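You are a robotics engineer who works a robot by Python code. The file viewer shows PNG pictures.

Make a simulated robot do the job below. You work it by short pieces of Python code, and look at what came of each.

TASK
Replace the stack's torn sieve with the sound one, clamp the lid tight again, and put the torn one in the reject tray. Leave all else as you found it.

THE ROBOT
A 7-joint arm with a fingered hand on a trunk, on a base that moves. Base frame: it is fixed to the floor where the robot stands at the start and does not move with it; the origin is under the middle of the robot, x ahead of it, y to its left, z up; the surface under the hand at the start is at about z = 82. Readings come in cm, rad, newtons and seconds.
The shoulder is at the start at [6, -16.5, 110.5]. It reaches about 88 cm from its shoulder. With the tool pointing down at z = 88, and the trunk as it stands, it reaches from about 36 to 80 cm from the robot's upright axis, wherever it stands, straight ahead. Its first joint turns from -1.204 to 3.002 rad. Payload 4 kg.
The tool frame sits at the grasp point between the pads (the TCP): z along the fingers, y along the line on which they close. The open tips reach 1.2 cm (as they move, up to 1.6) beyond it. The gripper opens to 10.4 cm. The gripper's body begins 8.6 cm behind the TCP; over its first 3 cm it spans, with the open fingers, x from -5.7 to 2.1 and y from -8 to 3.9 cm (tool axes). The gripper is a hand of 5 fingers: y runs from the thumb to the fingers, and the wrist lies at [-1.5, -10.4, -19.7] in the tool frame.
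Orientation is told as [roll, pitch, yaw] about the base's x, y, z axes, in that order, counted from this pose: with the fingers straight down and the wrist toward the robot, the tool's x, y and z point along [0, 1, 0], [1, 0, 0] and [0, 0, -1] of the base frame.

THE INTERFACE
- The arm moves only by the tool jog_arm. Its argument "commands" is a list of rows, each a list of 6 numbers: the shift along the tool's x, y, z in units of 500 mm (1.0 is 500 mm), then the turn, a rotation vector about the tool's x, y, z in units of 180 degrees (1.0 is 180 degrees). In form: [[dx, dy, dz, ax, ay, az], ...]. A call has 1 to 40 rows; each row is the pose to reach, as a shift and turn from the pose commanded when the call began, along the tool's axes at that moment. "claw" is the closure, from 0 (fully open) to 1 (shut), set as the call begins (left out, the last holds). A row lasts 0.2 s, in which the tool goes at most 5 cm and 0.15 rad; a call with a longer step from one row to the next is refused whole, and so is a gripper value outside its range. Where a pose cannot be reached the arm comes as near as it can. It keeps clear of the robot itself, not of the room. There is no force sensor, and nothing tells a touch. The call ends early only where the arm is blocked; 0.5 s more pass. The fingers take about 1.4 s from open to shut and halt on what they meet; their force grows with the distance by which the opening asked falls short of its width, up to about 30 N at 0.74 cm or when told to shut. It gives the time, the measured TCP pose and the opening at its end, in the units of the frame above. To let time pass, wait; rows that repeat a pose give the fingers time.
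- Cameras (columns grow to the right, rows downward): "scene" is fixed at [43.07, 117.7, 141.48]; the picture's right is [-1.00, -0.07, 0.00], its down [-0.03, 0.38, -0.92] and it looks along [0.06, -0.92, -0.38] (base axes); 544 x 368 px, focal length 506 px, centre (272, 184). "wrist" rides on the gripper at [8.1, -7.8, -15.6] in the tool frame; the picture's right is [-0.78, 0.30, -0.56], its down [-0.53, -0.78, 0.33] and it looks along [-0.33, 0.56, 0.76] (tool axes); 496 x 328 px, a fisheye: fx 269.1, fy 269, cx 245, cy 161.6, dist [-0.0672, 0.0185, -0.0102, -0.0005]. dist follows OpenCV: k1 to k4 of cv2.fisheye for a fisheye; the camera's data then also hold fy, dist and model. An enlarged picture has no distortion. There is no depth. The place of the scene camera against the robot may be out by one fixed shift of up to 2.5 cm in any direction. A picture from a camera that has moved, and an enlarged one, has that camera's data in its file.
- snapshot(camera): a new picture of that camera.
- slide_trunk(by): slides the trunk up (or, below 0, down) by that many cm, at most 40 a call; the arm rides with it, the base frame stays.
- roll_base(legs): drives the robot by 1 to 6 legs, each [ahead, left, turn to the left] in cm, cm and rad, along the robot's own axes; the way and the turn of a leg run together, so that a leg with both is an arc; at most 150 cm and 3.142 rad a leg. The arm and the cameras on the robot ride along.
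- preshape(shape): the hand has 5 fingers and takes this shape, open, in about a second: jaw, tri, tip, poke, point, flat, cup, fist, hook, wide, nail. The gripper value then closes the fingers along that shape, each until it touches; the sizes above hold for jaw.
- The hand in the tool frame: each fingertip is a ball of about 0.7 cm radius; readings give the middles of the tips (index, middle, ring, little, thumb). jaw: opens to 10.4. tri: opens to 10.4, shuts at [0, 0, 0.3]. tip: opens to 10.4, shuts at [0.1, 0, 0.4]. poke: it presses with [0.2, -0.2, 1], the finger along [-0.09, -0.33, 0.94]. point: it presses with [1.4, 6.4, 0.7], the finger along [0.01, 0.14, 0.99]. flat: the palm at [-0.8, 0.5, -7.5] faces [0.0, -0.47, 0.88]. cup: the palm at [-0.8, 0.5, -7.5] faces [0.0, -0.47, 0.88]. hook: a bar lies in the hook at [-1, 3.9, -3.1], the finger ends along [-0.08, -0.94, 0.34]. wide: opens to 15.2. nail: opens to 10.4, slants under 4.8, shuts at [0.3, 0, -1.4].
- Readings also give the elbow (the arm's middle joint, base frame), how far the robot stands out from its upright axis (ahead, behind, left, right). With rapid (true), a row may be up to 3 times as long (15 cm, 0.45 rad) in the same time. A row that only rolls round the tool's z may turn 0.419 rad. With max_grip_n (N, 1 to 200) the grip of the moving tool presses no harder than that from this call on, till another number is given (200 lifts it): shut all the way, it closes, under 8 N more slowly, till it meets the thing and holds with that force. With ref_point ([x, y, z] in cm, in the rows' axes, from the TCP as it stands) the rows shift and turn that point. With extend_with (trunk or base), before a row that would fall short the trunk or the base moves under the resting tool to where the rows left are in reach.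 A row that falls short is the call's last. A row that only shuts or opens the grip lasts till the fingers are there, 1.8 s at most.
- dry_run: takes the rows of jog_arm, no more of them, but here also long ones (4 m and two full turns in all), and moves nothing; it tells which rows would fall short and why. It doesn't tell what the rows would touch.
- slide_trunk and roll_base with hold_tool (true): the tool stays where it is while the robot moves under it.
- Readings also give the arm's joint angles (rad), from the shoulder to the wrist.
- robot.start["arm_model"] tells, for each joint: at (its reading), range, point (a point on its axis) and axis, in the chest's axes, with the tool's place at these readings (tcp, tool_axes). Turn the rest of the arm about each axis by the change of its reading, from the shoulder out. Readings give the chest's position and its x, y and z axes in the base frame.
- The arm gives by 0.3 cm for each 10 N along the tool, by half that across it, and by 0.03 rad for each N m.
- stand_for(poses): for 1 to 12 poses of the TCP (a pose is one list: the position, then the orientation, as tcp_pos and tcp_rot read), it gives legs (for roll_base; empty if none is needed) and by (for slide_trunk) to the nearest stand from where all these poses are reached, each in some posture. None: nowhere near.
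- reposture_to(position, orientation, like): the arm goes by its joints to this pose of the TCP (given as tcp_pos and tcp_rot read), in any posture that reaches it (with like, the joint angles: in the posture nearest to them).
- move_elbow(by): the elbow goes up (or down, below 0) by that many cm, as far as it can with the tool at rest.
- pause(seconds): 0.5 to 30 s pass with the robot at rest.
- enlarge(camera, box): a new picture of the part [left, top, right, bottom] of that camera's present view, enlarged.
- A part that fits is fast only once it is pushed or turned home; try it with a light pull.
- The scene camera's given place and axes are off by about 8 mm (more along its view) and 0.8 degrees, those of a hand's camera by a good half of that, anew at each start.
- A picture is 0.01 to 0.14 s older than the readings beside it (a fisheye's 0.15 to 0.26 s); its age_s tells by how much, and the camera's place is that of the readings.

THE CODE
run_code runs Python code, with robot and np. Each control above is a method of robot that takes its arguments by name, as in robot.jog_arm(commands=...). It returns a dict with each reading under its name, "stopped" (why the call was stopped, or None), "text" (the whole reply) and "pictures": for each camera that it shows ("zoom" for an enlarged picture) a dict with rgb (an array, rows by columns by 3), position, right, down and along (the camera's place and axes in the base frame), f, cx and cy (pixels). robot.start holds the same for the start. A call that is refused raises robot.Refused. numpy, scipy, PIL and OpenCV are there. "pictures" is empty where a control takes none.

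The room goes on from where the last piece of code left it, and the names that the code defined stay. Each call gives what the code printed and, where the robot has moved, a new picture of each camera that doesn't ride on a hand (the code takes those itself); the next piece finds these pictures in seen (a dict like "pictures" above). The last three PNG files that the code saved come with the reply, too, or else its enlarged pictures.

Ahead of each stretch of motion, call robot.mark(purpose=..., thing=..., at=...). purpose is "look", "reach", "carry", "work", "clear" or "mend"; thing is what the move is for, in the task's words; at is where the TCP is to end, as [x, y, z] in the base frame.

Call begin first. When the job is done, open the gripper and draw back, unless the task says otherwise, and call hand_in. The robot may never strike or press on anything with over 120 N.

Request:
begin()

```text
The code runs in /workdir/runs/start0.
clock: 0.0
tcp_pos: [41.75, -24.75, 117.22]
tcp_rot: [0.002, 0.003, 0.0]
grip_width: 10.35
shape: jaw
fingertips: [[0.56, 5.71, 0.33], [-1.08, 5.86, 0.42], [-2.82, 5.93, 0.02], [-4.25, 5.71, -1.95], [-0.06, -5.93, 0.2]]
joint angles: [1.667, 1.087, -0.695, 2.051, -1.628, 2.016, -2.304]
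elbow: [22.58, -45.76, 113.44]
trunk travel left (down, up): [-60.0, 31.0]
robot x, y, heading: [0.27, -0.02, 0.0]
stands out: [49.4, 24.0, 24.0, 54.3]
chest position: [0.32, -0.33, 110.58]
chest axes: [[1.0, 0.0, -0.0018], [0.0, 1.0, 0.0032], [0.0018, -0.0032, 1.0]]
at 0 s; pictures: scene
```

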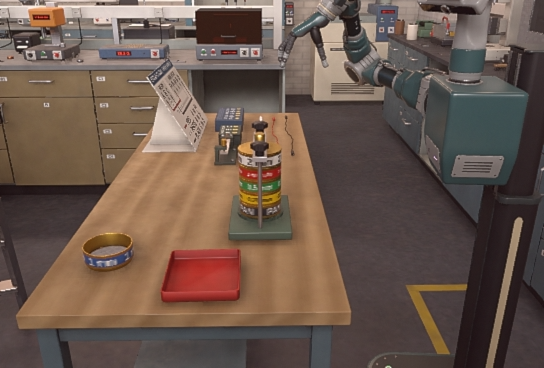

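```python
import numpy as np, cv2
from PIL import Image
print(robot.start.keys())
print(robot.start['arm_model'])
def save(p,name,scale=1):
    im=Image.fromarray(p['rgb'].astype(np.uint8))
    if scale!=1: im=im.resize((int(im.width*scale),int(im.height*scale)),Image.LANCZOS)
    im.save(name)
r=robot.enlarge(camera='scene',box=[205,105,315,245]); z1=r['pictures']['zoom']; save(z1,'a.png'); print(r['text']); print({k:v for k,v in z1.items() if k!='rgb'}, z1['rgb'].shape)
r=robot.enlarge(camera='scene',box=[70,215,160,280]); z2=r['pictures']['zoom']; save(z2,'b.png')
r=robot.snapshot(camera='wrist'); w=r['pictures']['wrist']; save(w,'c.png',2); print({k:v for k,v in w.items() if k!='rgb'})
```

```text
dict_keys(['stopped', 'text', 'clock', 'tcp_pos', 'tcp_rot', 'grip_width', 'shape', 'fingertips', 'joint angles', 'elbow', 'trunk travel left (down, up)', 'robot x, y, heading', 'stands out', 'chest position', 'chest axes', 'pictures', 'arm_model'])
{'at': [1.66609, 1.08769, -0.69447, 2.05006, -1.62892, 2.0162, -2.30401], 'range': [[-1.15192, 2.96706], [-0.40143, 2.56563], [-2.56563, 2.56563], [0.03491, 2.51327], [-2.86234, 2.86234], [-2.00713, 2.00713], [-3.00197, 3.00197]], 'point': [[5.8, -9.14, 0.03], [5.8, -16.14, 0.05], [10.52, -25.17, 0.54], [22.5, -45.64, 3.32], [26.04, -40.03, 11.37], [30.85, -25.36, 26.7], [34.18, -25.38, 22.32]], 'axis': [[0.0, -1.0, 0.0032], [0.0969, -0.0032, -0.9953], [0.4624, -0.8854, 0.0479], [-0.7392, -0.3551, 0.5722], [0.2213, 0.6744, 0.7044], [-0.592, 0.6669, -0.4525], [0.604, -0.0045, -0.797]], 'slides': [False, False, False, False, False, False, False], 'tcp': [41.35, -23.97, 7.0], 'tool_axes': [[0.0002, 1.0, -0.0055], [1.0, -0.0002, 0.0028], [0.0027, -0.0055, -1.0]]}
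2.63 times; it has an f, cx and cy of its own
{'position': array([ 43.07, 117.7 , 141.48]), 'right': array([-0.9977, -0.0675,  0.    ]), 'down': array([-0.0258,  0.3817, -0.9239]), 'along': array([ 0.0623, -0.9218, -0.3826]), 'f': 1328.8, 'cx': 303.5, 'cy': 207.7, 'age_s': 0.03} (368, 544, 3)
{'position': array([ 34.08, -16.69, 132.84]), 'right': array([ 0.2976, -0.7764,  0.5556]), 'down': array([-0.7768, -0.5352, -0.3319]), 'along': array([ 0.555 , -0.3328, -0.7623]), 'f': 269.1, 'cx': 245.0, 'cy': 161.6, 'fy': 269.0, 'dist': array([-0.0672,  0.0185, -0.0102, -0.0005]), 'model': 'fisheye', 'age_s': 0.181}
at 0 s; pictures: a.png, b.png, c.png
```

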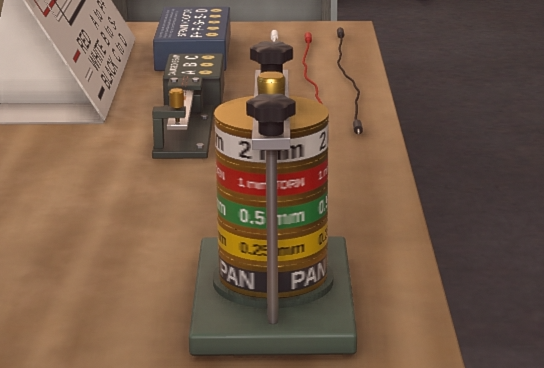

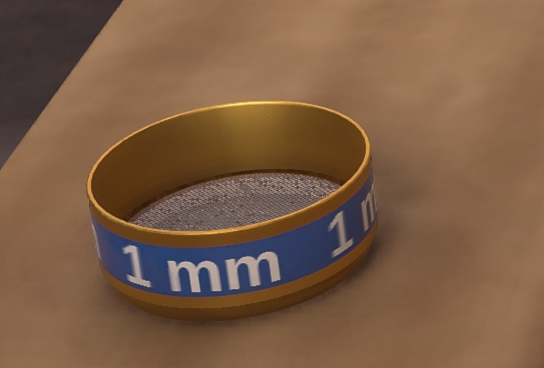

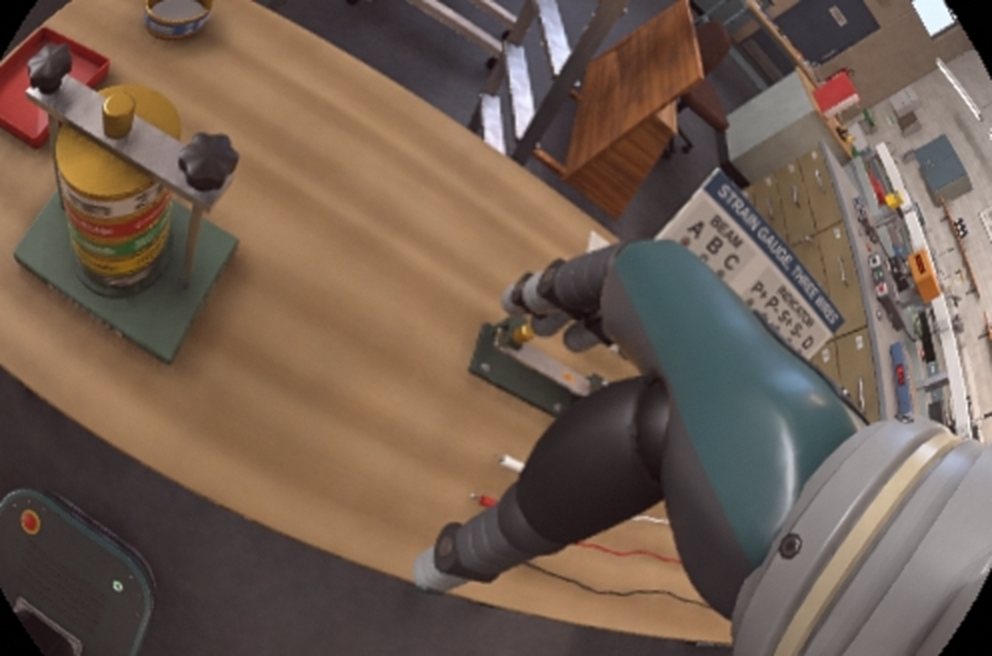

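```python
r=robot.enlarge(camera='scene',box=[228,112,292,180]); z3=r['pictures']['zoom']; save(z3,'a.png',2); print(r['text']); print({k:v for k,v in z3.items() if k!='rgb'}, z3['rgb'].shape)
r=robot.enlarge(camera='wrist',box=[0,10,130,125]); z4=r['pictures']['zoom']; save(z4,'b.png',2);print(r['text']); print({k:v for k,v in z4.items() if k!='rgb'})
r=robot.enlarge(camera='scene',box=[222,160,300,245]); z5=r['pictures']['zoom']; save(z5,'c.png',2); print(r['text']); print({k:v for k,v in z5.items() if k!='rgb'})
```

```text
5.41 times; it has an f, cx and cy of its own
{'position': array([ 43.07, 117.7 , 141.48]), 'right': array([-0.9977, -0.0675,  0.    ]), 'down': array([-0.0258,  0.3817, -0.9239]), 'along': array([ 0.0623, -0.9218, -0.3826]), 'f': 2735.8, 'cx': 336.9, 'cy': 389.6, 'age_s': 0.03} (368, 544, 3)
0.92 times; it has an f, cx and cy of its own
{'position': array([ 34.08, -16.69, 132.84]), 'right': array([ 0.2976, -0.7764,  0.5556]), 'down': array([-0.7768, -0.5352, -0.3319]), 'along': array([ 0.555 , -0.3328, -0.7623]), 'f': 248.5, 'cx': 532.6, 'cy': 532.6, 'age_s': 0.181}
4.33 times; it has an f, cx and cy of its own
{'position': array([ 43.07, 117.7 , 141.48]), 'right': array([-0.9977, -0.0675,  0.    ]), 'down': array([-0.0258,  0.3817, -0.9239]), 'along': array([ 0.0623, -0.9218, -0.3826]), 'f': 2188.7, 'cx': 319.6, 'cy': 103.9, 'age_s': 0.03}
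at 0 s; pictures: a.png, b.png, c.png
```

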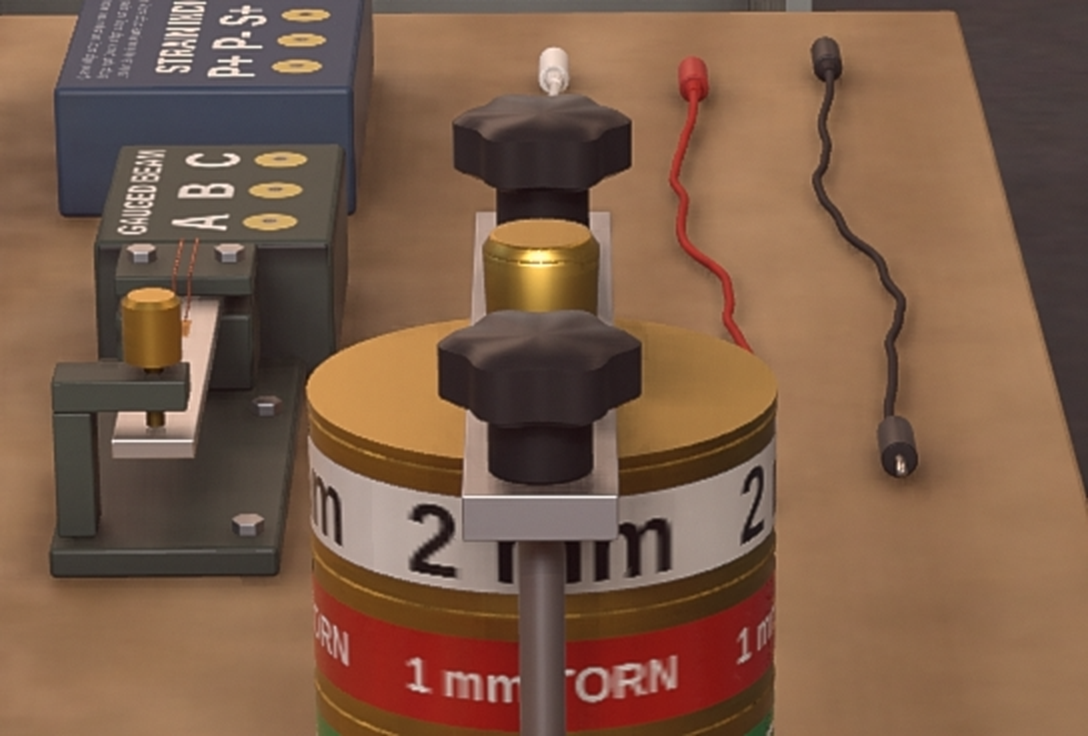

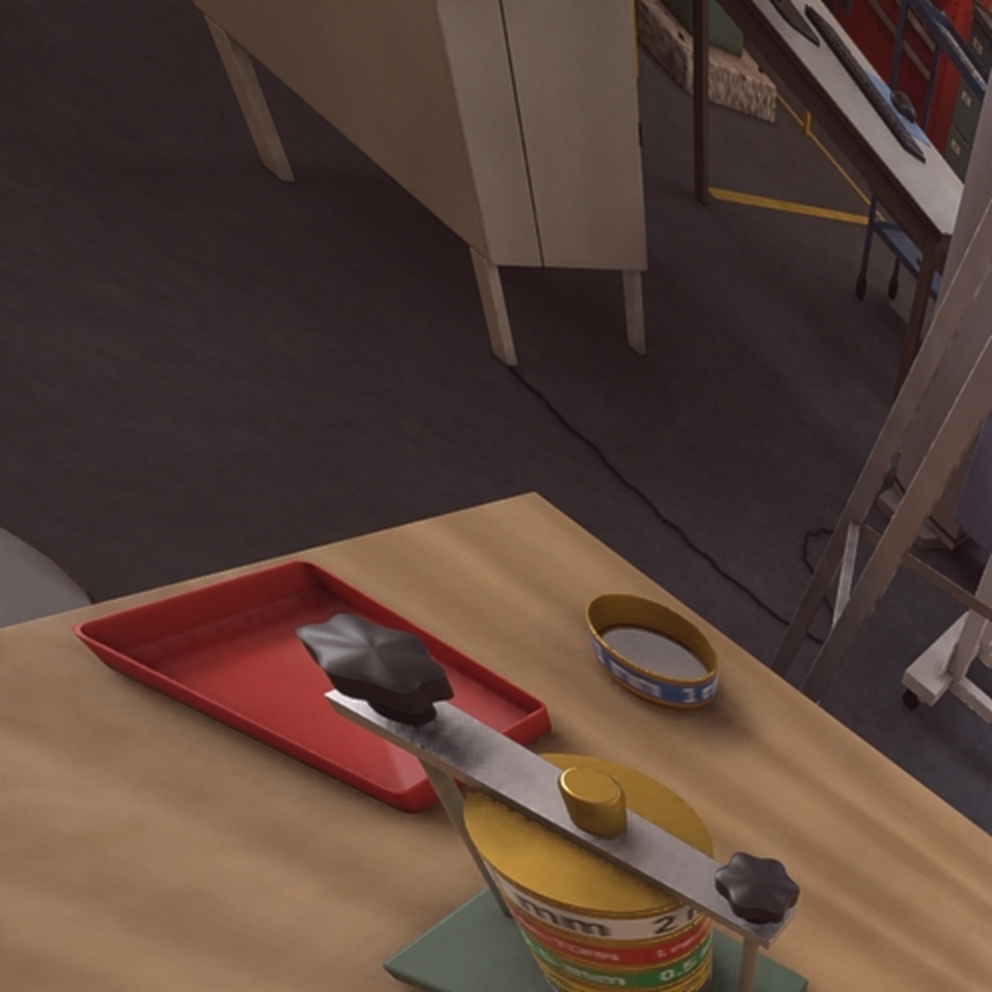

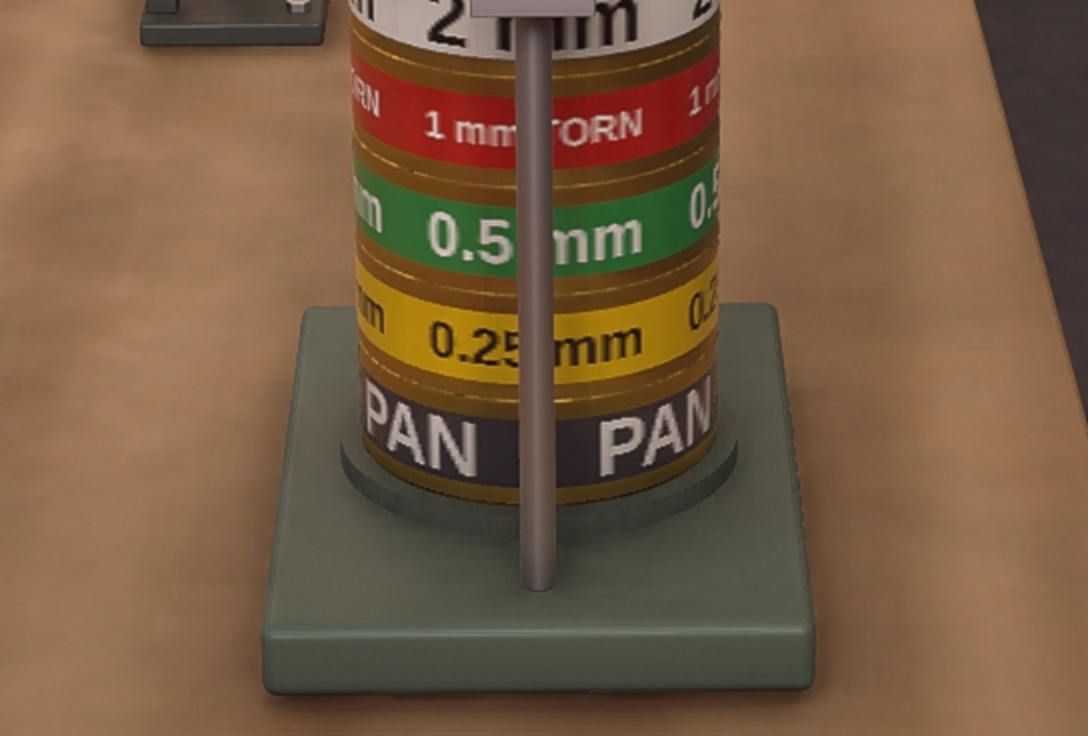

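```python
from scipy.spatial.transform import Rotation as Rot
def ray(p,u,v):
    x=(u-p['cx'])/p['f']; y=(v-p['cy'])/p.get('fy',p['f'])
    if p.get('model')=='fisheye':
        td=np.hypot(x,y); k=p['dist']; t=td
        for _ in range(30):
            t=td/(1+k[0]*t**2+k[1]*t**4+k[2]*t**6+k[3]*t**8)
        s=np.tan(t)/td if td>1e-9 else 1
        x*=s;y*=s
    d=np.array(p['along'])+x*np.array(p['right'])+y*np.array(p['down'])
    return np.array(p['position'],float), d/np.linalg.norm(d)
def proj(p,P):
    P=np.asarray(P,float); d=P-np.array(p['position'])
    X=d@np.array(p['right']);Y=d@np.array(p['down']);Z=d@np.array(p['along'])
    if p.get('model')=='fisheye':
        r=np.hypot(X,Y); t=np.arctan2(r,Z);k=p['dist']
        td=t*(1+k[0]*t**2+k[1]*t**4+k[2]*t**6+k[3]*t**8)
        x=td*X/r;y=td*Y/r
    else: x=X/Z;y=Y/Z
    return np.stack([p['cx']+p['f']*x,p['cy']+p.get('fy',p['f'])*y],-1)
def atz(p,u,v,z):
    o,d=ray(p,u,v); return o+d*(z-o[2])/d[2]
def tri(*rs):
    A=np.zeros((3,3));b=np.zeros(3)
    for o,d in rs:
        M=np.eye(3)-np.outer(d,d);A+=M;b+=M@o
    P=np.linalg.solve(A,b)
    return P,[round(float(np.linalg.norm(np.cross(P-o,d))),2) for o,d in rs]
def virt(p,target,f=1000,size=(1000,800),up=(0,0,1)):
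    o=np.array(p['position']);a=np.array(target,float)-o;a/=np.linalg.norm(a)
    rr=np.cross(a,np.array(up,float));rr/=np.linalg.norm(rr);dd=np.cross(a,rr)
    q=dict(position=o,right=rr,down=dd,along=a,f=f,cx=size[0]/2,cy=size[1]/2)
    U,V=np.meshgrid(np.arange(size[0]),np.arange(size[1]))
    P=o+a+((U-q['cx'])/f)[...,None]*rr+((V-q['cy'])/f)[...,None]*dd
    m=proj(p,P).astype(np.float32)
    q['rgb']=cv2.remap(p['rgb'].astype(np.uint8),m[...,0],m[...,1],cv2.INTER_CUBIC)
    return q
w0=w; s0=robot.start['pictures']['scene']
P,e=tri(ray(w0,59,52),ray(z3,271,120)); print(P,e)
v0=virt(w0,P-[0,0,9],f=1200); save(v0,'a.png')
r=robot.enlarge(camera='wrist',box=[70,50,130,115]); z6=r['pictures']['zoom']; save(z6,'b.png',2);print(r['text'])
r=robot.enlarge(camera='scene',box=[150,235,255,310]); z7=r['pictures']['zoom']; save(z7,'c.png',2);print(r['text'])
```

```text
[ 52.93511356   1.19407905 105.43250461] [1.11, 1.11]
4.56 times; it has an f, cx and cy of its own
4.91 times; it has an f, cx and cy of its own
at 0 s; pictures: a.png, b.png, c.png
```

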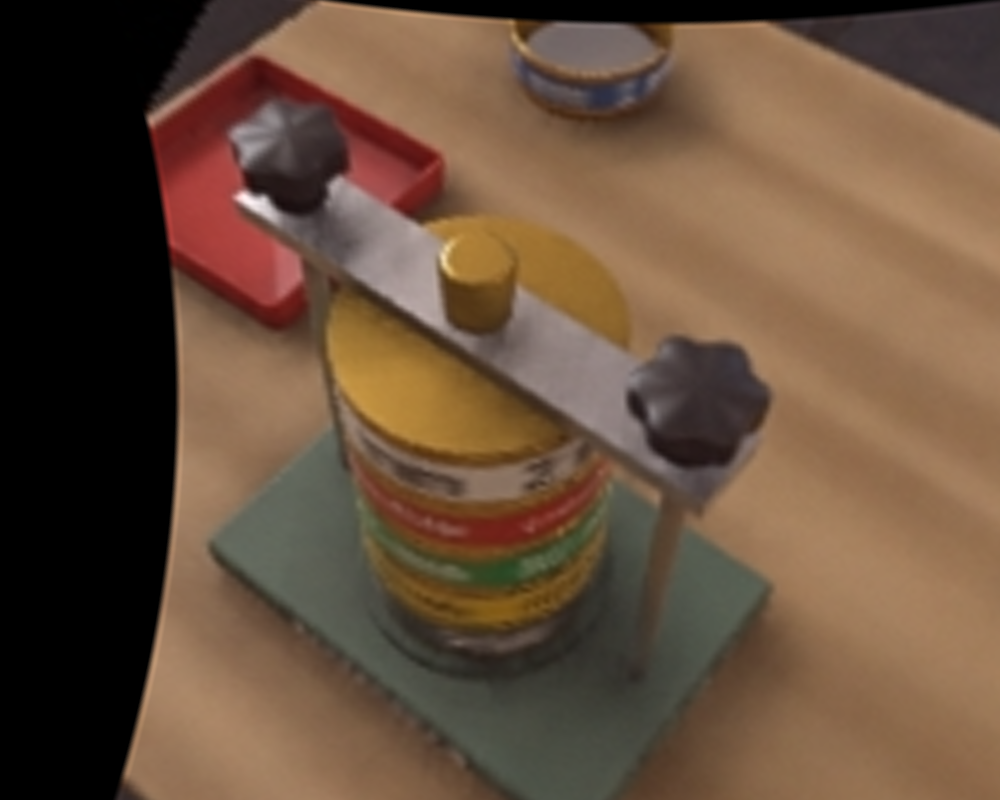

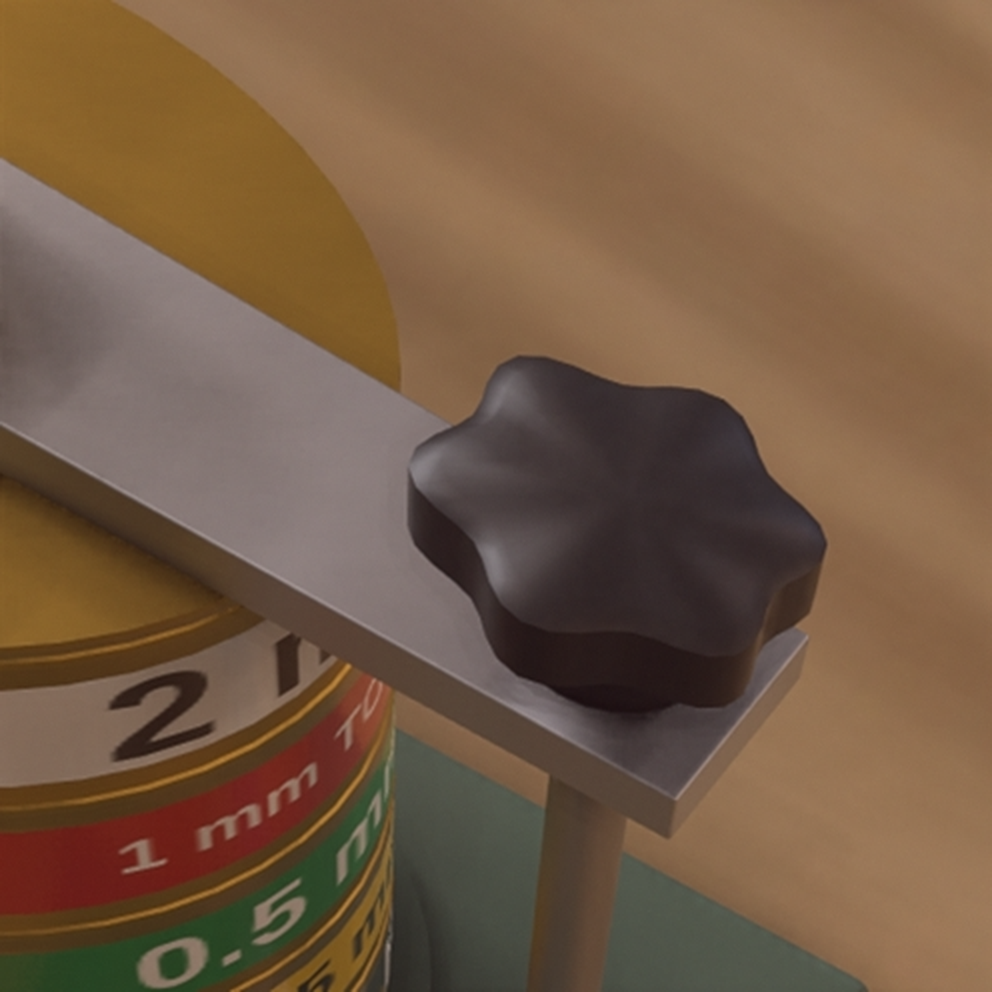

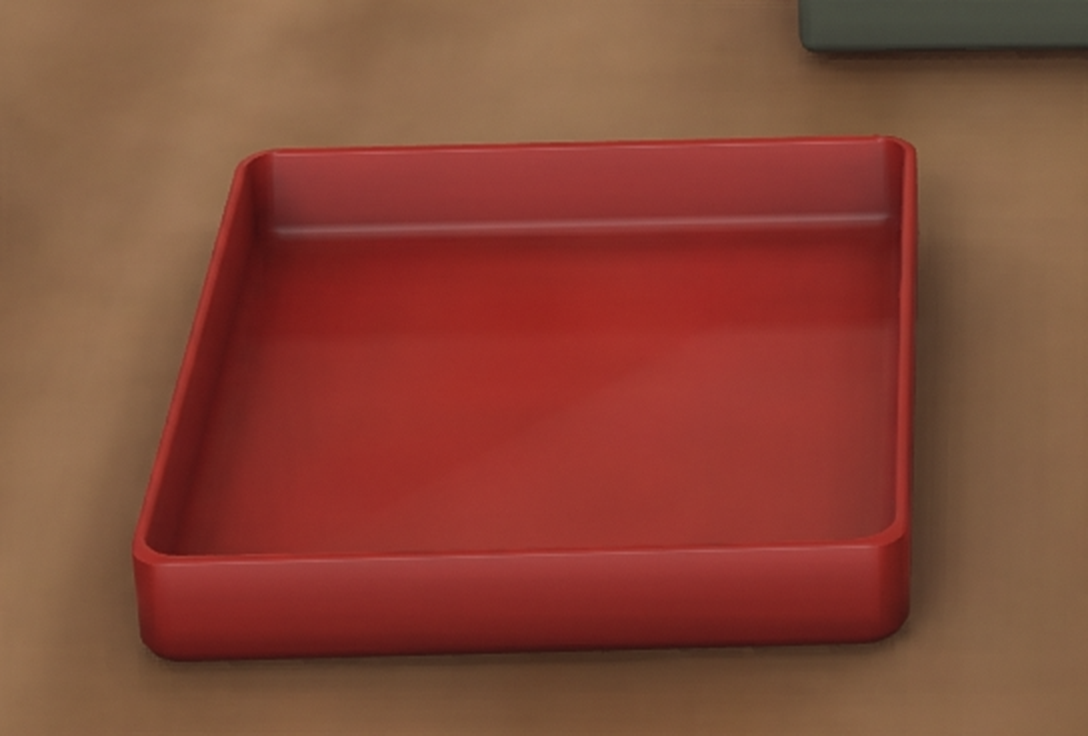

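```python
r=robot.enlarge(camera='wrist',box=[5,115,90,190]); z8=r['pictures']['zoom']; print(r['text'])
q=virt(z8,atz(w0,50,160,83),f=2200,size=(1100,700)); save(q,'a.png')
r=robot.enlarge(camera='wrist',box=[35,30,90,85]); z9=r['pictures']['zoom']; save(z9,'b.png',2);print(r['text'])
r=robot.enlarge(camera='wrist',box=[8,15,48,60]); z10=r['pictures']['zoom']; save(z10,'c.png',2);print(r['text'])
```

```text
2.50 times; it has an f, cx and cy of its own
3.31 times; it has an f, cx and cy of its own
1.14 times; it has an f, cx and cy of its own
at 0 s; pictures: a.png, b.png, c.png
```

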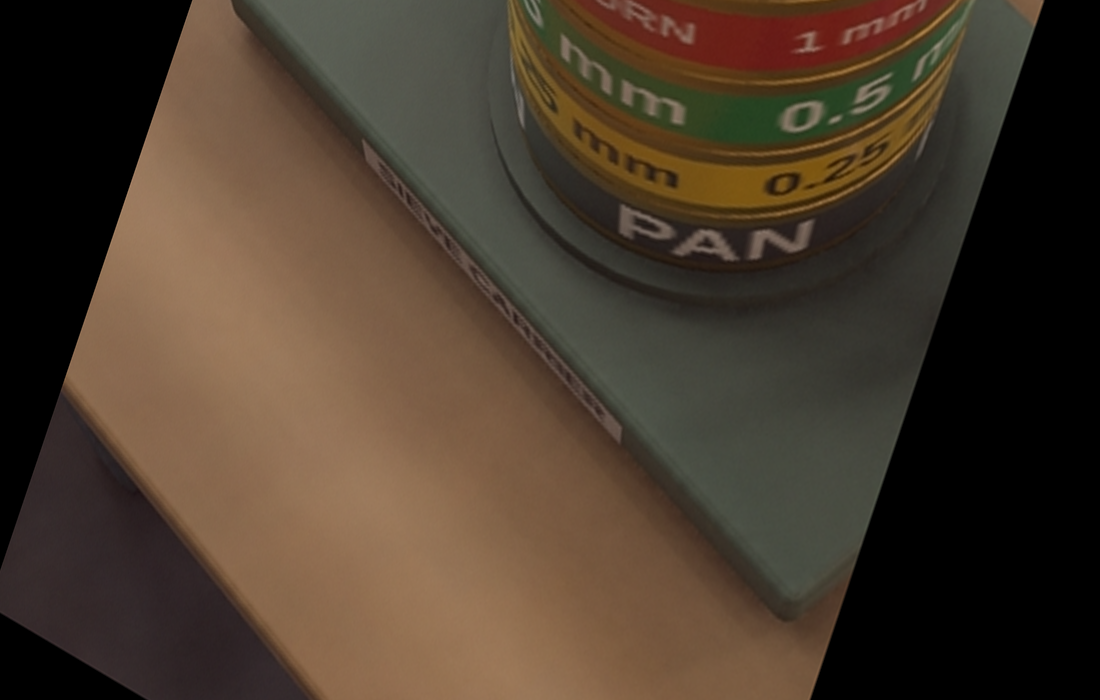

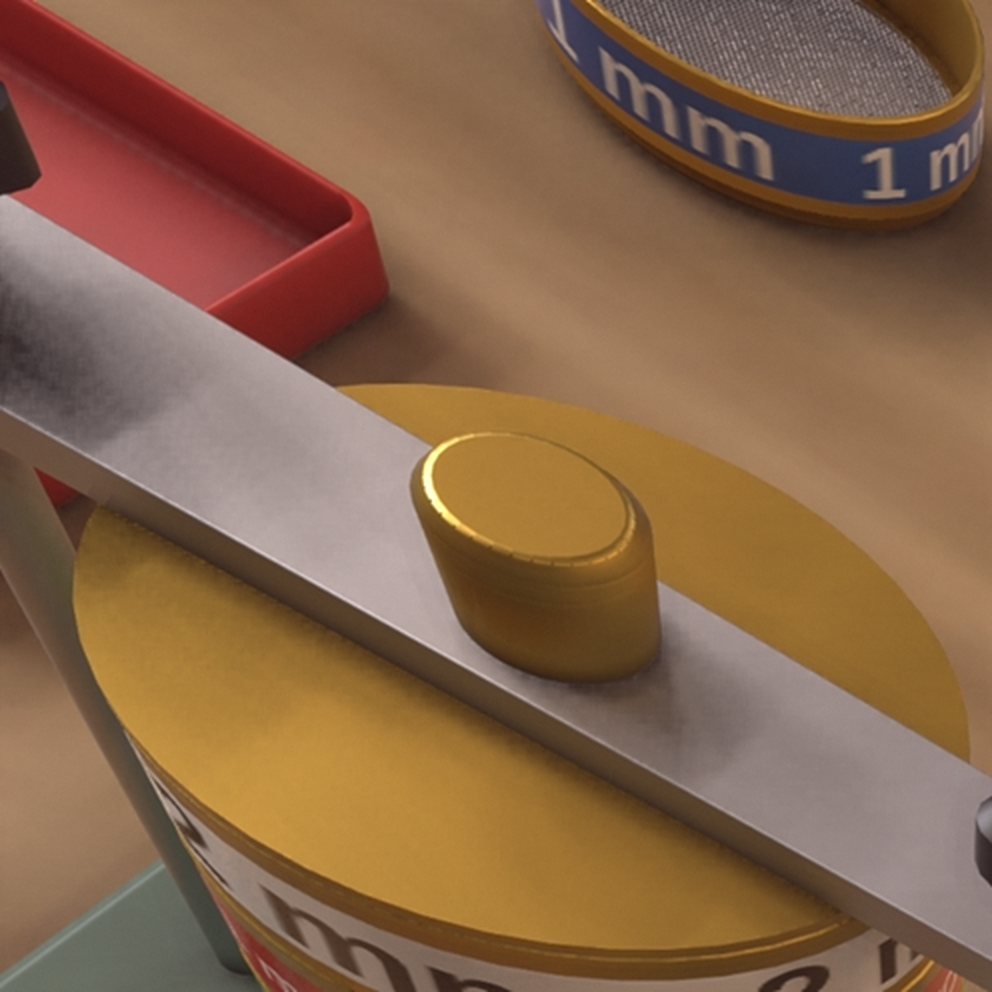

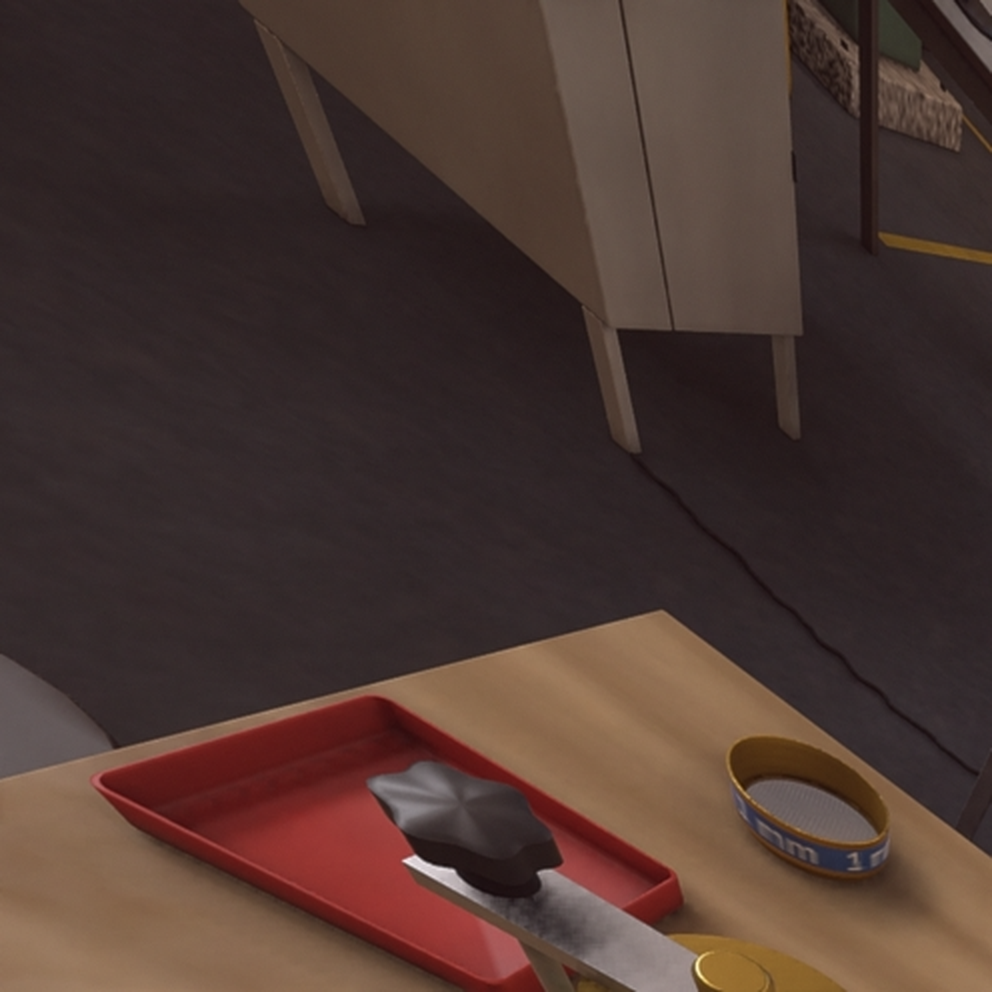

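```python
R0=np.array([[0,1,0],[1,0,0],[0,0,-1]],float).T
def Rof(rpy): return Rot.from_euler('xyz',rpy).as_matrix()@R0
st=robot.start
tips=np.array(st['tcp_pos'])+np.array(st['fingertips'])@Rof(st['tcp_rot']).T
r=robot.enlarge(camera='scene',box=[265,10,355,75]); z11=r['pictures']['zoom']
im=cv2.resize(z11['rgb'].astype(np.uint8),None,fx=2,fy=2,interpolation=cv2.INTER_CUBIC)
for t in tips:
    u=proj(z11,t)*2; print(t,u); cv2.circle(im,(int(u[0]),int(u[1])),3,(0,255,0),-1)
Image.fromarray(im).save('a.png')
pts={'kR':[(z6,620,500),(z3,543,120)],'kL':[(z10,465,800),(z3,540,340)],'lid':[(z9,528,495),(z3,541,237)],
'bR1':[(z6,674,800),(z3,610,212)],'bR2':[(z6,808,635),(z3,476,212)],'bL1':[(z10,402,860),(z3,617,497)],'tabc':[(z10,663,610),(s0,34,636)]}
for k,v in pts.items():
    print(k,tri(*[ray(p,u/2,vv/2) for p,u,vv in v]))
```

```text
[ 47.45898767 -24.18934112 116.87399216] [325.62921612 685.08214806]
[ 47.60870715 -25.82915784 116.78026277] [321.74839234 677.2767731 ]
[ 47.6798964  -27.56995436 117.17657019] [321.49034567 649.22341347]
[ 47.46579878 -29.0038915  119.14435739] [333.02359746 560.54430547]
[ 35.81942633 -24.80959988 117.03767127] [801.5798822  679.52500906]
kR (array([ 53.6130012 ,  -7.02929319, 105.80129453]), [1.18, 1.18])
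kL (array([ 52.3604584 ,   9.43898958, 105.88012899]), [0.94, 0.94])
lid (array([ 52.94736188,   1.19400552, 105.49436842]), [1.12, 1.12])
bR1 (array([ 52.16413589,  -8.87542023, 103.11379333]), [1.15, 1.15])
bR2 (array([ 55.38204103,  -8.59948621, 103.02979007]), [1.2, 1.2])
bL1 (array([ 50.57305173,  10.83090367, 103.00354691]), [0.99, 0.99])
tabc (array([95.55313541, 43.0367868 , 81.23449972]), [0.87, 0.87])
at 0 s; pictures: a.png
```

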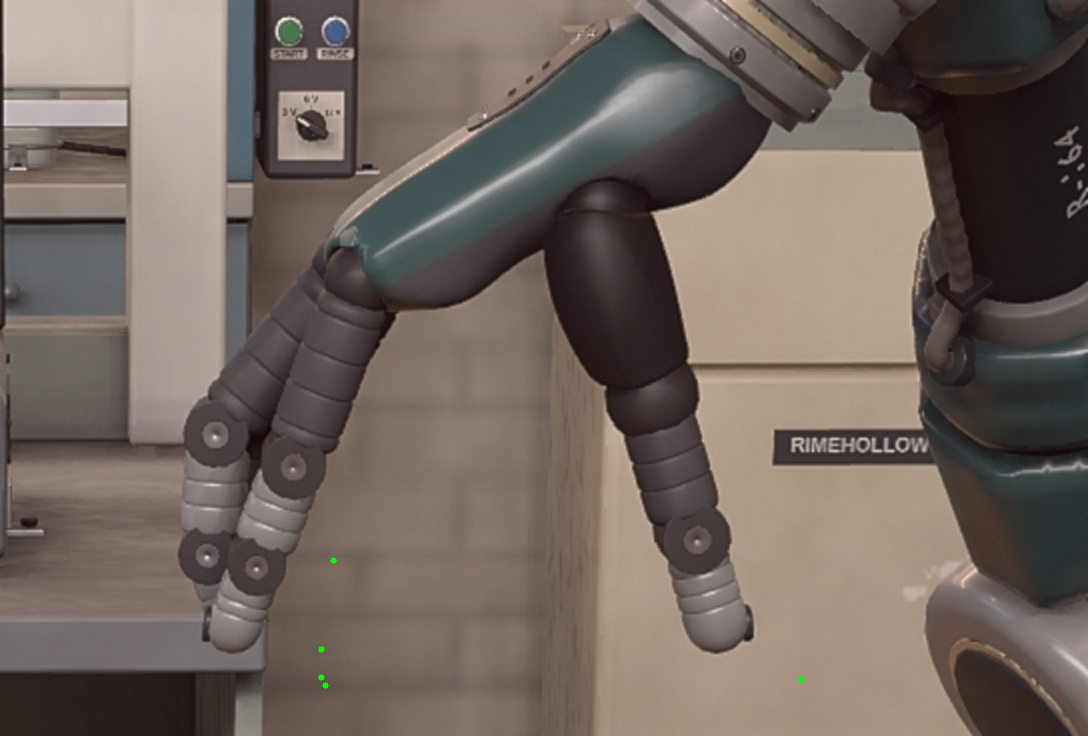

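```python
def mark_pts(p,pts,name,sc=2,col=(0,255,0)):
    im=cv2.resize(p['rgb'].astype(np.uint8),None,fx=sc,fy=sc,interpolation=cv2.INTER_CUBIC)
    for t in pts:
        u=(proj(p,t)+0.5)*sc-0.5
        if np.all(np.abs(u)<1e4): cv2.circle(im,(int(round(u[0])),int(round(u[1]))),2,col,-1)
    Image.fromarray(im).save(name)
r=robot.enlarge(camera='wrist',box=[240,125,305,190]); z12=r['pictures']['zoom']; mark_pts(z12,tips,'a.png'); print(proj(z12,tips)*2)
r=robot.enlarge(camera='wrist',box=[190,250,255,315]); z13=r['pictures']['zoom']; mark_pts(z13,tips,'b.png'); print(proj(z13,tips)*2)
r=robot.enlarge(camera='wrist',box=[60,85,130,190]); z14=r['pictures']['zoom']; save(z14,'c.png',2)
```

```text
[[ 262.74598502  373.28536344]
 [ 463.43324395  507.50540041]
 [ 713.62575358  627.42155493]
 [1106.17354075  678.50417546]
 [-354.72684546 2494.54790465]]
[[  921.85624159 -1184.4850769 ]
 [ 1085.46033896 -1075.06633195]
 [ 1289.42206491  -977.30838596]
 [ 1609.43453973  -935.66485529]
 [  418.48056332   544.80877662]]
at 0 s; pictures: a.png, b.png, c.png
```

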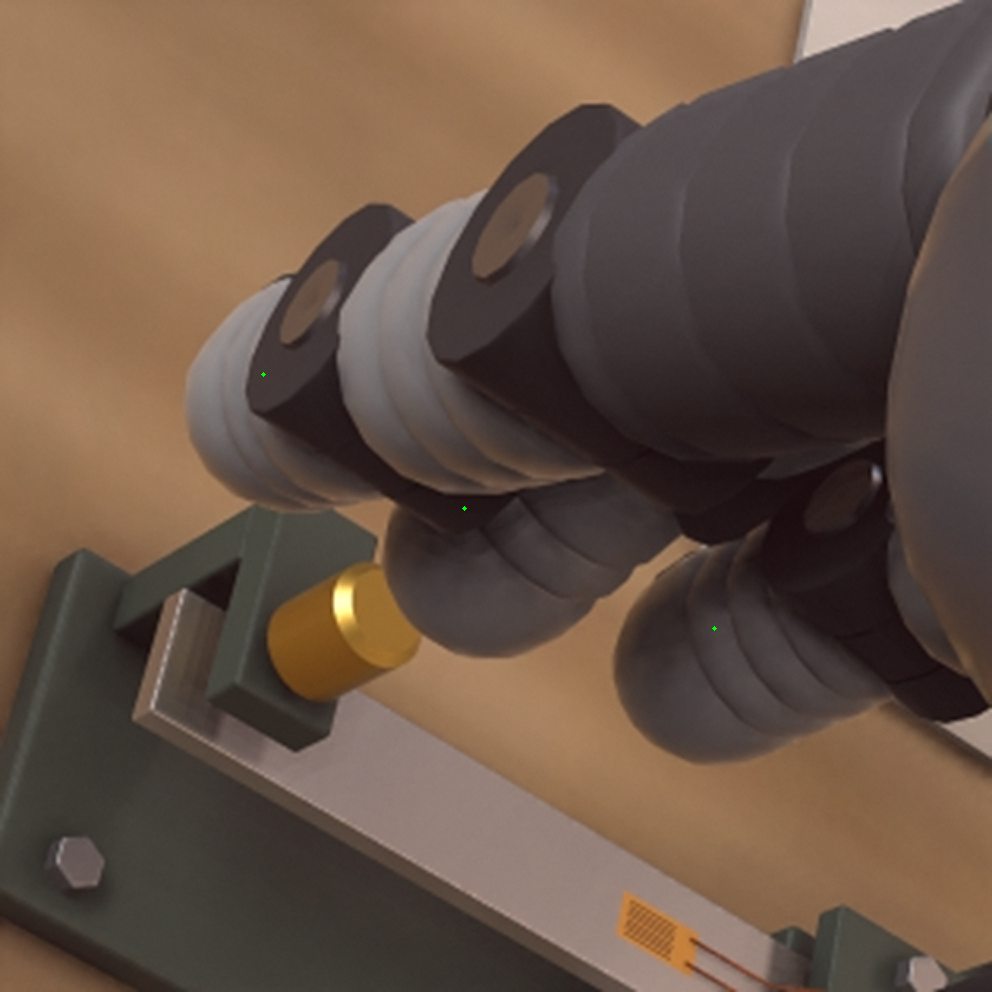

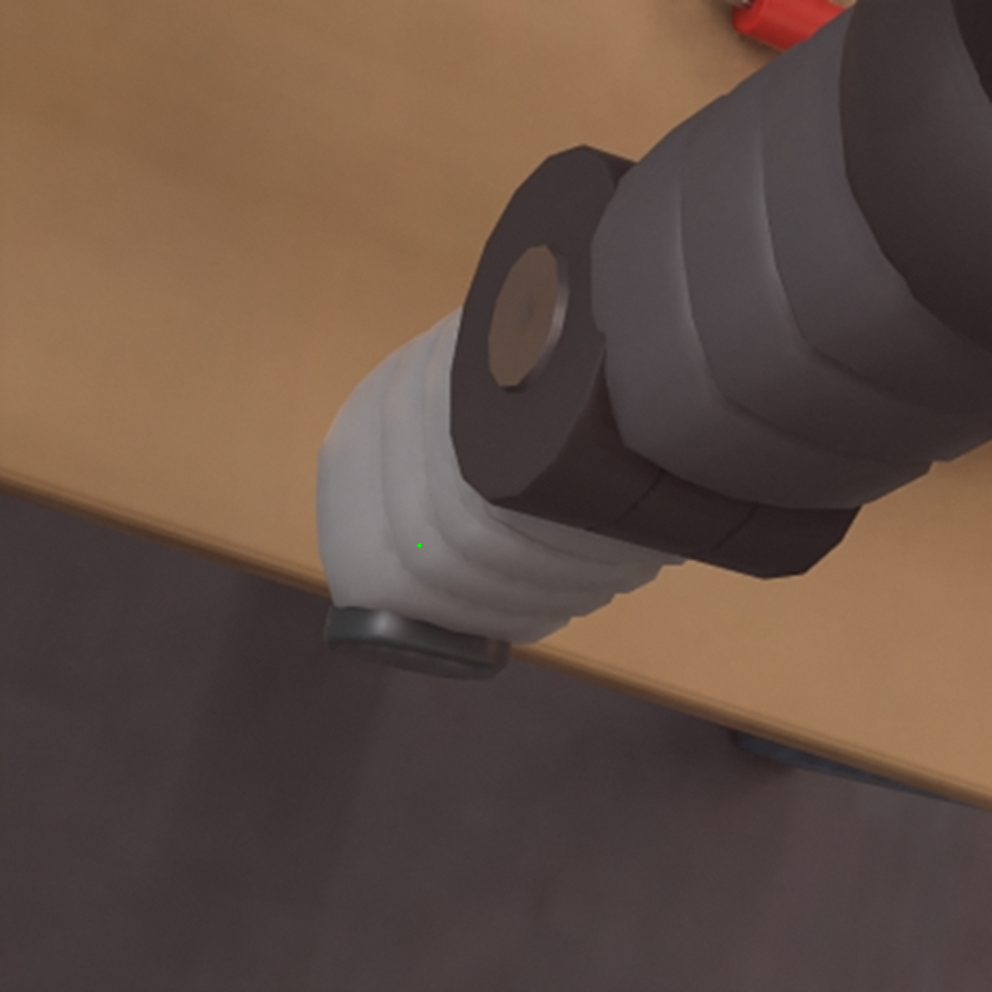

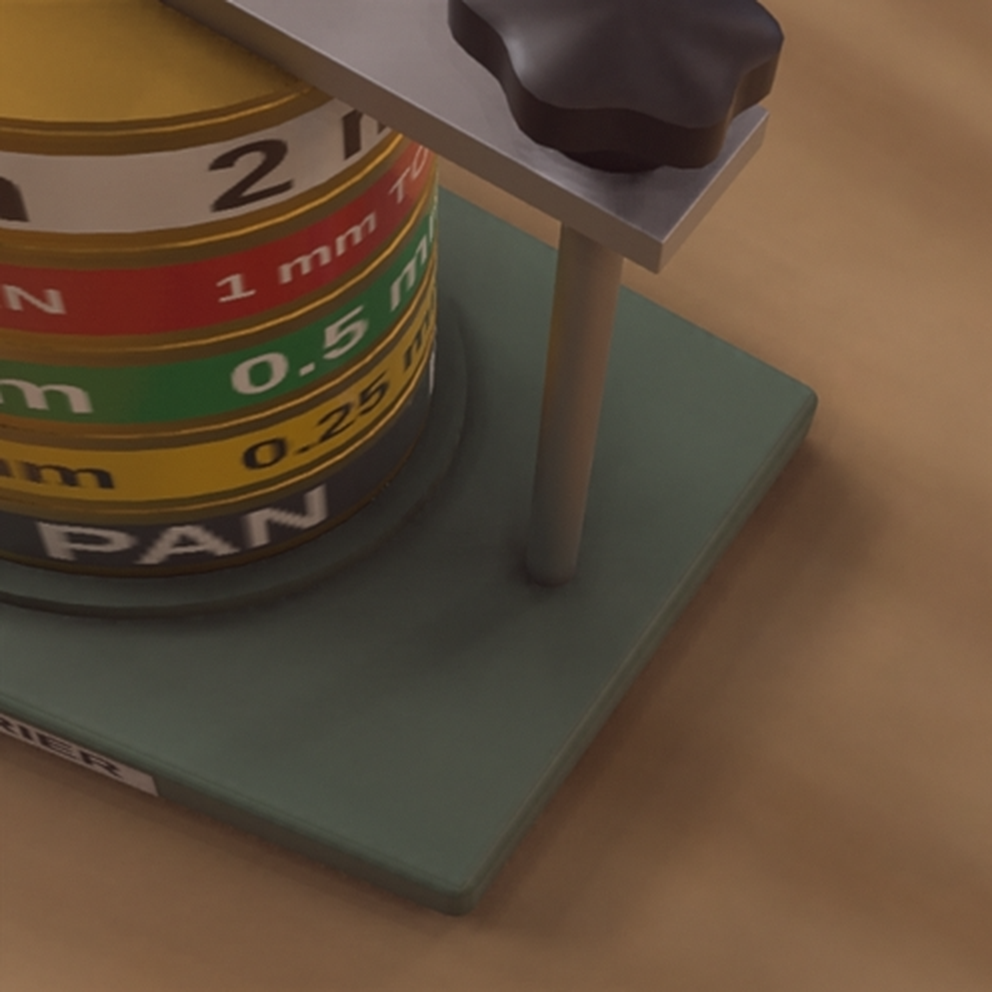

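```python
from scipy.optimize import least_squares
def camframe(p): return np.array([p['right'],p['down'],p['along']],float).T
def iswrist(p): return np.linalg.norm(np.array(p['position'])-np.array([43.07,117.7,141.48]))>1
CAL=np.zeros(12)
def cor(p,c=None):
    c=CAL if c is None else c
    cc=c[6:12] if iswrist(p) else c[0:6]
    F=camframe(p); U,_,Vt=np.linalg.svd(F);F=U@Vt
    q=dict(p); q['position']=np.array(p['position'])+F@cc[:3]
    F2=F@Rot.from_rotvec(cc[3:]).as_matrix()
    q['right'],q['down'],q['along']=F2.T
    return q
# observations: name -> list of (pic,u,v,sigma_px) in 2x pixels
def o2(p,u,v,s=2): return (p,(u+0.5)/2-0.5,(v+0.5)/2-0.5,s/2)
OBS={'kR':[o2(z6,620,500,6),o2(z3,543,120,4)],'kL':[o2(z10,465,800,3),o2(z3,540,340,4)],'lid':[o2(z9,528,495,3),o2(z3,541,237,2)],
'bR1':[o2(z6,674,800,3),o2(z3,610,212,2)],'bR2':[o2(z6,808,635,3),o2(z3,476,212,2)],'bL1':[o2(z10,402,860,2),o2(z3,617,497,2)],
'tabc':[o2(z10,663,610,3),o2(s0,35,636,3)],
'base1':[o2(z14,460,895,8),o2(z5,775,305,5)],'base2':[o2(z14,815,392,8),o2(z5,305,308,5)],
'tr1':[o2(z10,378,695,4),o2(z7,137,558,8)],'tr2':[o2(z10,92,778,4),o2(z7,908,540,8)],'tr3':[o2(z9,360,197,10),o2(z7,245,153,8)],
}
KNOWN=[(tips[0],o2(z11,236,627,3)),(tips[4],o2(z11,714,624,3)),
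 (tips[0],o2(z12,298,397,15)),(tips[1],o2(z12,493,547,15)),(tips[2],o2(z12,723,657,15)),(tips[4],o2(z13,465,505,25))]
PT={}
def bundle(extra=None,verbose=True):
    global CAL
    names=list(OBS)
    x0=np.concatenate([CAL]+[tri(*[ray(cor(p),u,v) for p,u,v,s in OBS[n]])[0] for n in names])
    def res(x):
        c=x[:12];P=dict(zip(names,x[12:].reshape(-1,3)))
        out=[c[:3]/1.6,c[3:6]/0.009,c[6:9]/0.3,c[9:12]/0.005]
        for n in names:
            for p,u,v,s in OBS[n]:
                s2=np.hypot(s,p['f']*0.0007)
                out.append((proj(cor(p,c),P[n])-[u,v])/s2)
        for X,(p,u,v,s) in KNOWN:
            s2=np.hypot(s,p['f']*0.08/np.linalg.norm(X-p['position']))
            out.append((proj(cor(p,c),X)-[u,v])/s2)
        if extra: out.append(extra(P))
        return np.concatenate(out)
    sol=least_squares(res,x0,loss='soft_l1')
    CAL=sol.x[:12].copy()
    cov=np.linalg.inv(sol.jac.T@sol.jac);sd=np.sqrt(np.diag(cov))
    for i,n in enumerate(names):
        PT[n]=sol.x[12+3*i:15+3*i].copy()
        if verbose: print(n,PT[n].round(2),sd[12+3*i:15+3*i].round(2),tri(*[ray(cor(p),u,v) for p,u,v,s in OBS[n]])[1])
    print('cal',CAL.round(4),'cost',sol.cost,len(sol.fun))
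def ex(P):
    return np.array([(P['kR'][2]-P['kL'][2])/0.05,(P['bR1'][2]-P['bL1'][2])/0.05,(P['bR1'][2]-P['bR2'][2])/0.05,(P['base1'][2]-P['base2'][2])/0.1,
      (P['tr1'][2]-P['tr2'][2])/0.1,(P['tr1'][2]-P['tr3'][2])/0.1,*((P['kR']+P['kL']-2*P['lid'])[:2]/0.1),
      *(((P['base1']+P['base2'])/2-P['kR'])[:1]/0.4),(P['tabc'][2]-82)/0.7])
np.set_printoptions(suppress=True,linewidth=160)
bundle(ex)
```

```text
kR [ 52.41  -6.39 105.46] [0.17 0.22 0.19] [0.01, 0.01]
kL [ 51.29  10.35 105.47] [0.23 0.38 0.19] [0.09, 0.09]
lid [ 51.84   1.98 105.08] [0.19 0.29 0.19] [0.02, 0.02]
bR1 [ 51.03  -8.2  102.65] [0.16 0.2  0.19] [0.0, 0.0]
bR2 [ 54.16  -7.96 102.65] [0.17 0.2  0.19] [0.02, 0.02]
bL1 [ 49.53  11.84 102.64] [0.22 0.39 0.2 ] [0.02, 0.02]
tabc [93.63 43.14 81.71] [0.64 0.69 0.47] [0.08, 0.08]
base1 [45.33 -9.31 84.44] [0.22 0.28 0.35] [0.09, 0.09]
base2 [59.98 -8.14 84.44] [0.28 0.3  0.35] [0.01, 0.01]
tr1 [67.89 37.69 84.54] [0.44 0.64 0.39] [0.15, 0.15]
tr2 [53.38 36.04 84.52] [0.39 0.63 0.39] [0.18, 0.18]
tr3 [69.48 22.55 84.57] [0.41 0.51 0.39] [0.04, 0.04]
cal [ 0.4538  0.8852  1.171  -0.0018  0.0123  0.0027 -0.0948 -0.1394 -0.5919  0.0012 -0.0044 -0.0015] cost 7.118463445594344 82
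at 0 s; pictures: none, as the robot has not moved
```

```python
C=(PT['kR']+PT['kL'])[:2]/2
def atplane(p,u,v,P0,n):
    o,d=ray(p,u,v);n=np.array(n,float); return o+d*((np.array(P0)-o)@n)/(d@n)
def h(p,u,v): return ray(cor(p),(u+0.5)/2-0.5,(v+0.5)/2-0.5)
def radius(p,u,v,c):
    o,d=h(p,u,v); dd=d[:2]/np.linalg.norm(d[:2]); w=np.array(c[:2])-o[:2]
    t=w@dd/np.linalg.norm(d[:2])
    return round(float(dd[0]*w[1]-dd[1]*w[0]),2), round(float((o+d*t)[2]),2)
def oncyl(p,u,v,c,R,far=False):
    o,d=h(p,u,v); w=o[:2]-np.array(c[:2]); a=d[:2]@d[:2]; b=2*w@d[:2]; cc=w@w-R*R
    t=(-b+(1 if far else -1)*np.sqrt(b*b-4*a*cc))/(2*a); return (o+d*t).round(2)
print('stack',radius(z3,308,385,C),radius(z3,779,385,C),radius(z5,359,350,C),radius(z5,719,350,C))
print('lidknob',radius(z3,483,260,C),radius(z3,600,260,C))
print('knobL',radius(z3,438,370,PT['kL']),radius(z3,642,370,PT['kL']),'hub',radius(z3,489,450,PT['kL']),radius(z3,594,450,PT['kL']),'post',radius(z3,520,600,PT['kL']),radius(z3,565,600,PT['kL']))
print('knob heights',oncyl(z3,540,483,PT['kL'],1.05),oncyl(z3,520,427,PT['kL'],1.95),oncyl(z3,520,384,PT['kL'],1.95))
for u,v in [(617,497),(617,540)]:
    o,d=h(z3,u,v); print(o+d*(PT['bL1'][1]-o[1])/d[1])
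for u,v in [(430,455),(430,466),(430,487),(430,573),(430,597),(430,611),(430,630),(430,720)]: print(oncyl(z3,u,v,C,5.05))
for u,v in [(500,57),(500,77),(500,88),(500,100),(500,168),(500,186),(500,195),(500,208),(500,277),(500,295),(500,383),(500,402),(500,503)]: print(oncyl(z5,u,v,C,5.05))
r=robot.enlarge(camera='scene',box=[230,145,292,207]); z15=r['pictures']['zoom']; save(z15,'a.png',2)
save(z2,'b.png',2)
```

```text
stack (-5.18, 101.82) (5.24, 101.76) (-5.15, 87.95) (5.24, 87.86)
lidknob (-1.28, 104.6) (1.28, 104.59)
knobL (-2.03, 104.86) (2.15, 104.83) hub (-1.0, 103.11) (1.16, 103.09) post (-0.39, 99.79) (0.55, 99.79)
knob heights [ 51.16  11.39 102.75] [ 51.49  12.29 104.26] [ 51.48  12.29 105.17]
[ 49.55324845  11.84124072 102.63809022]
[ 49.55489468  11.84124072 101.704612  ]
[ 53.91   6.59 101.63]
[ 53.91   6.59 101.38]
[ 53.92   6.59 100.9 ]
[53.95  6.57 98.93]
[53.96  6.57 98.37]
[53.96  6.57 98.05]
[53.97  6.56 97.6 ]
[54.    6.55 95.49]
[52.4   7.   98.72]
[52.41  7.   98.14]
[52.41  7.   97.82]
[52.42  7.   97.47]
[52.44  7.   95.49]
[52.44  7.   94.96]
[52.45  6.99 94.7 ]
[52.45  6.99 94.31]
[52.47  6.99 92.26]
[52.48  6.99 91.72]
[52.5   6.99 89.05]
[52.51  6.99 88.46]
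[52.54  6.98 85.33]
at 0 s; pictures: a.png, b.png
```

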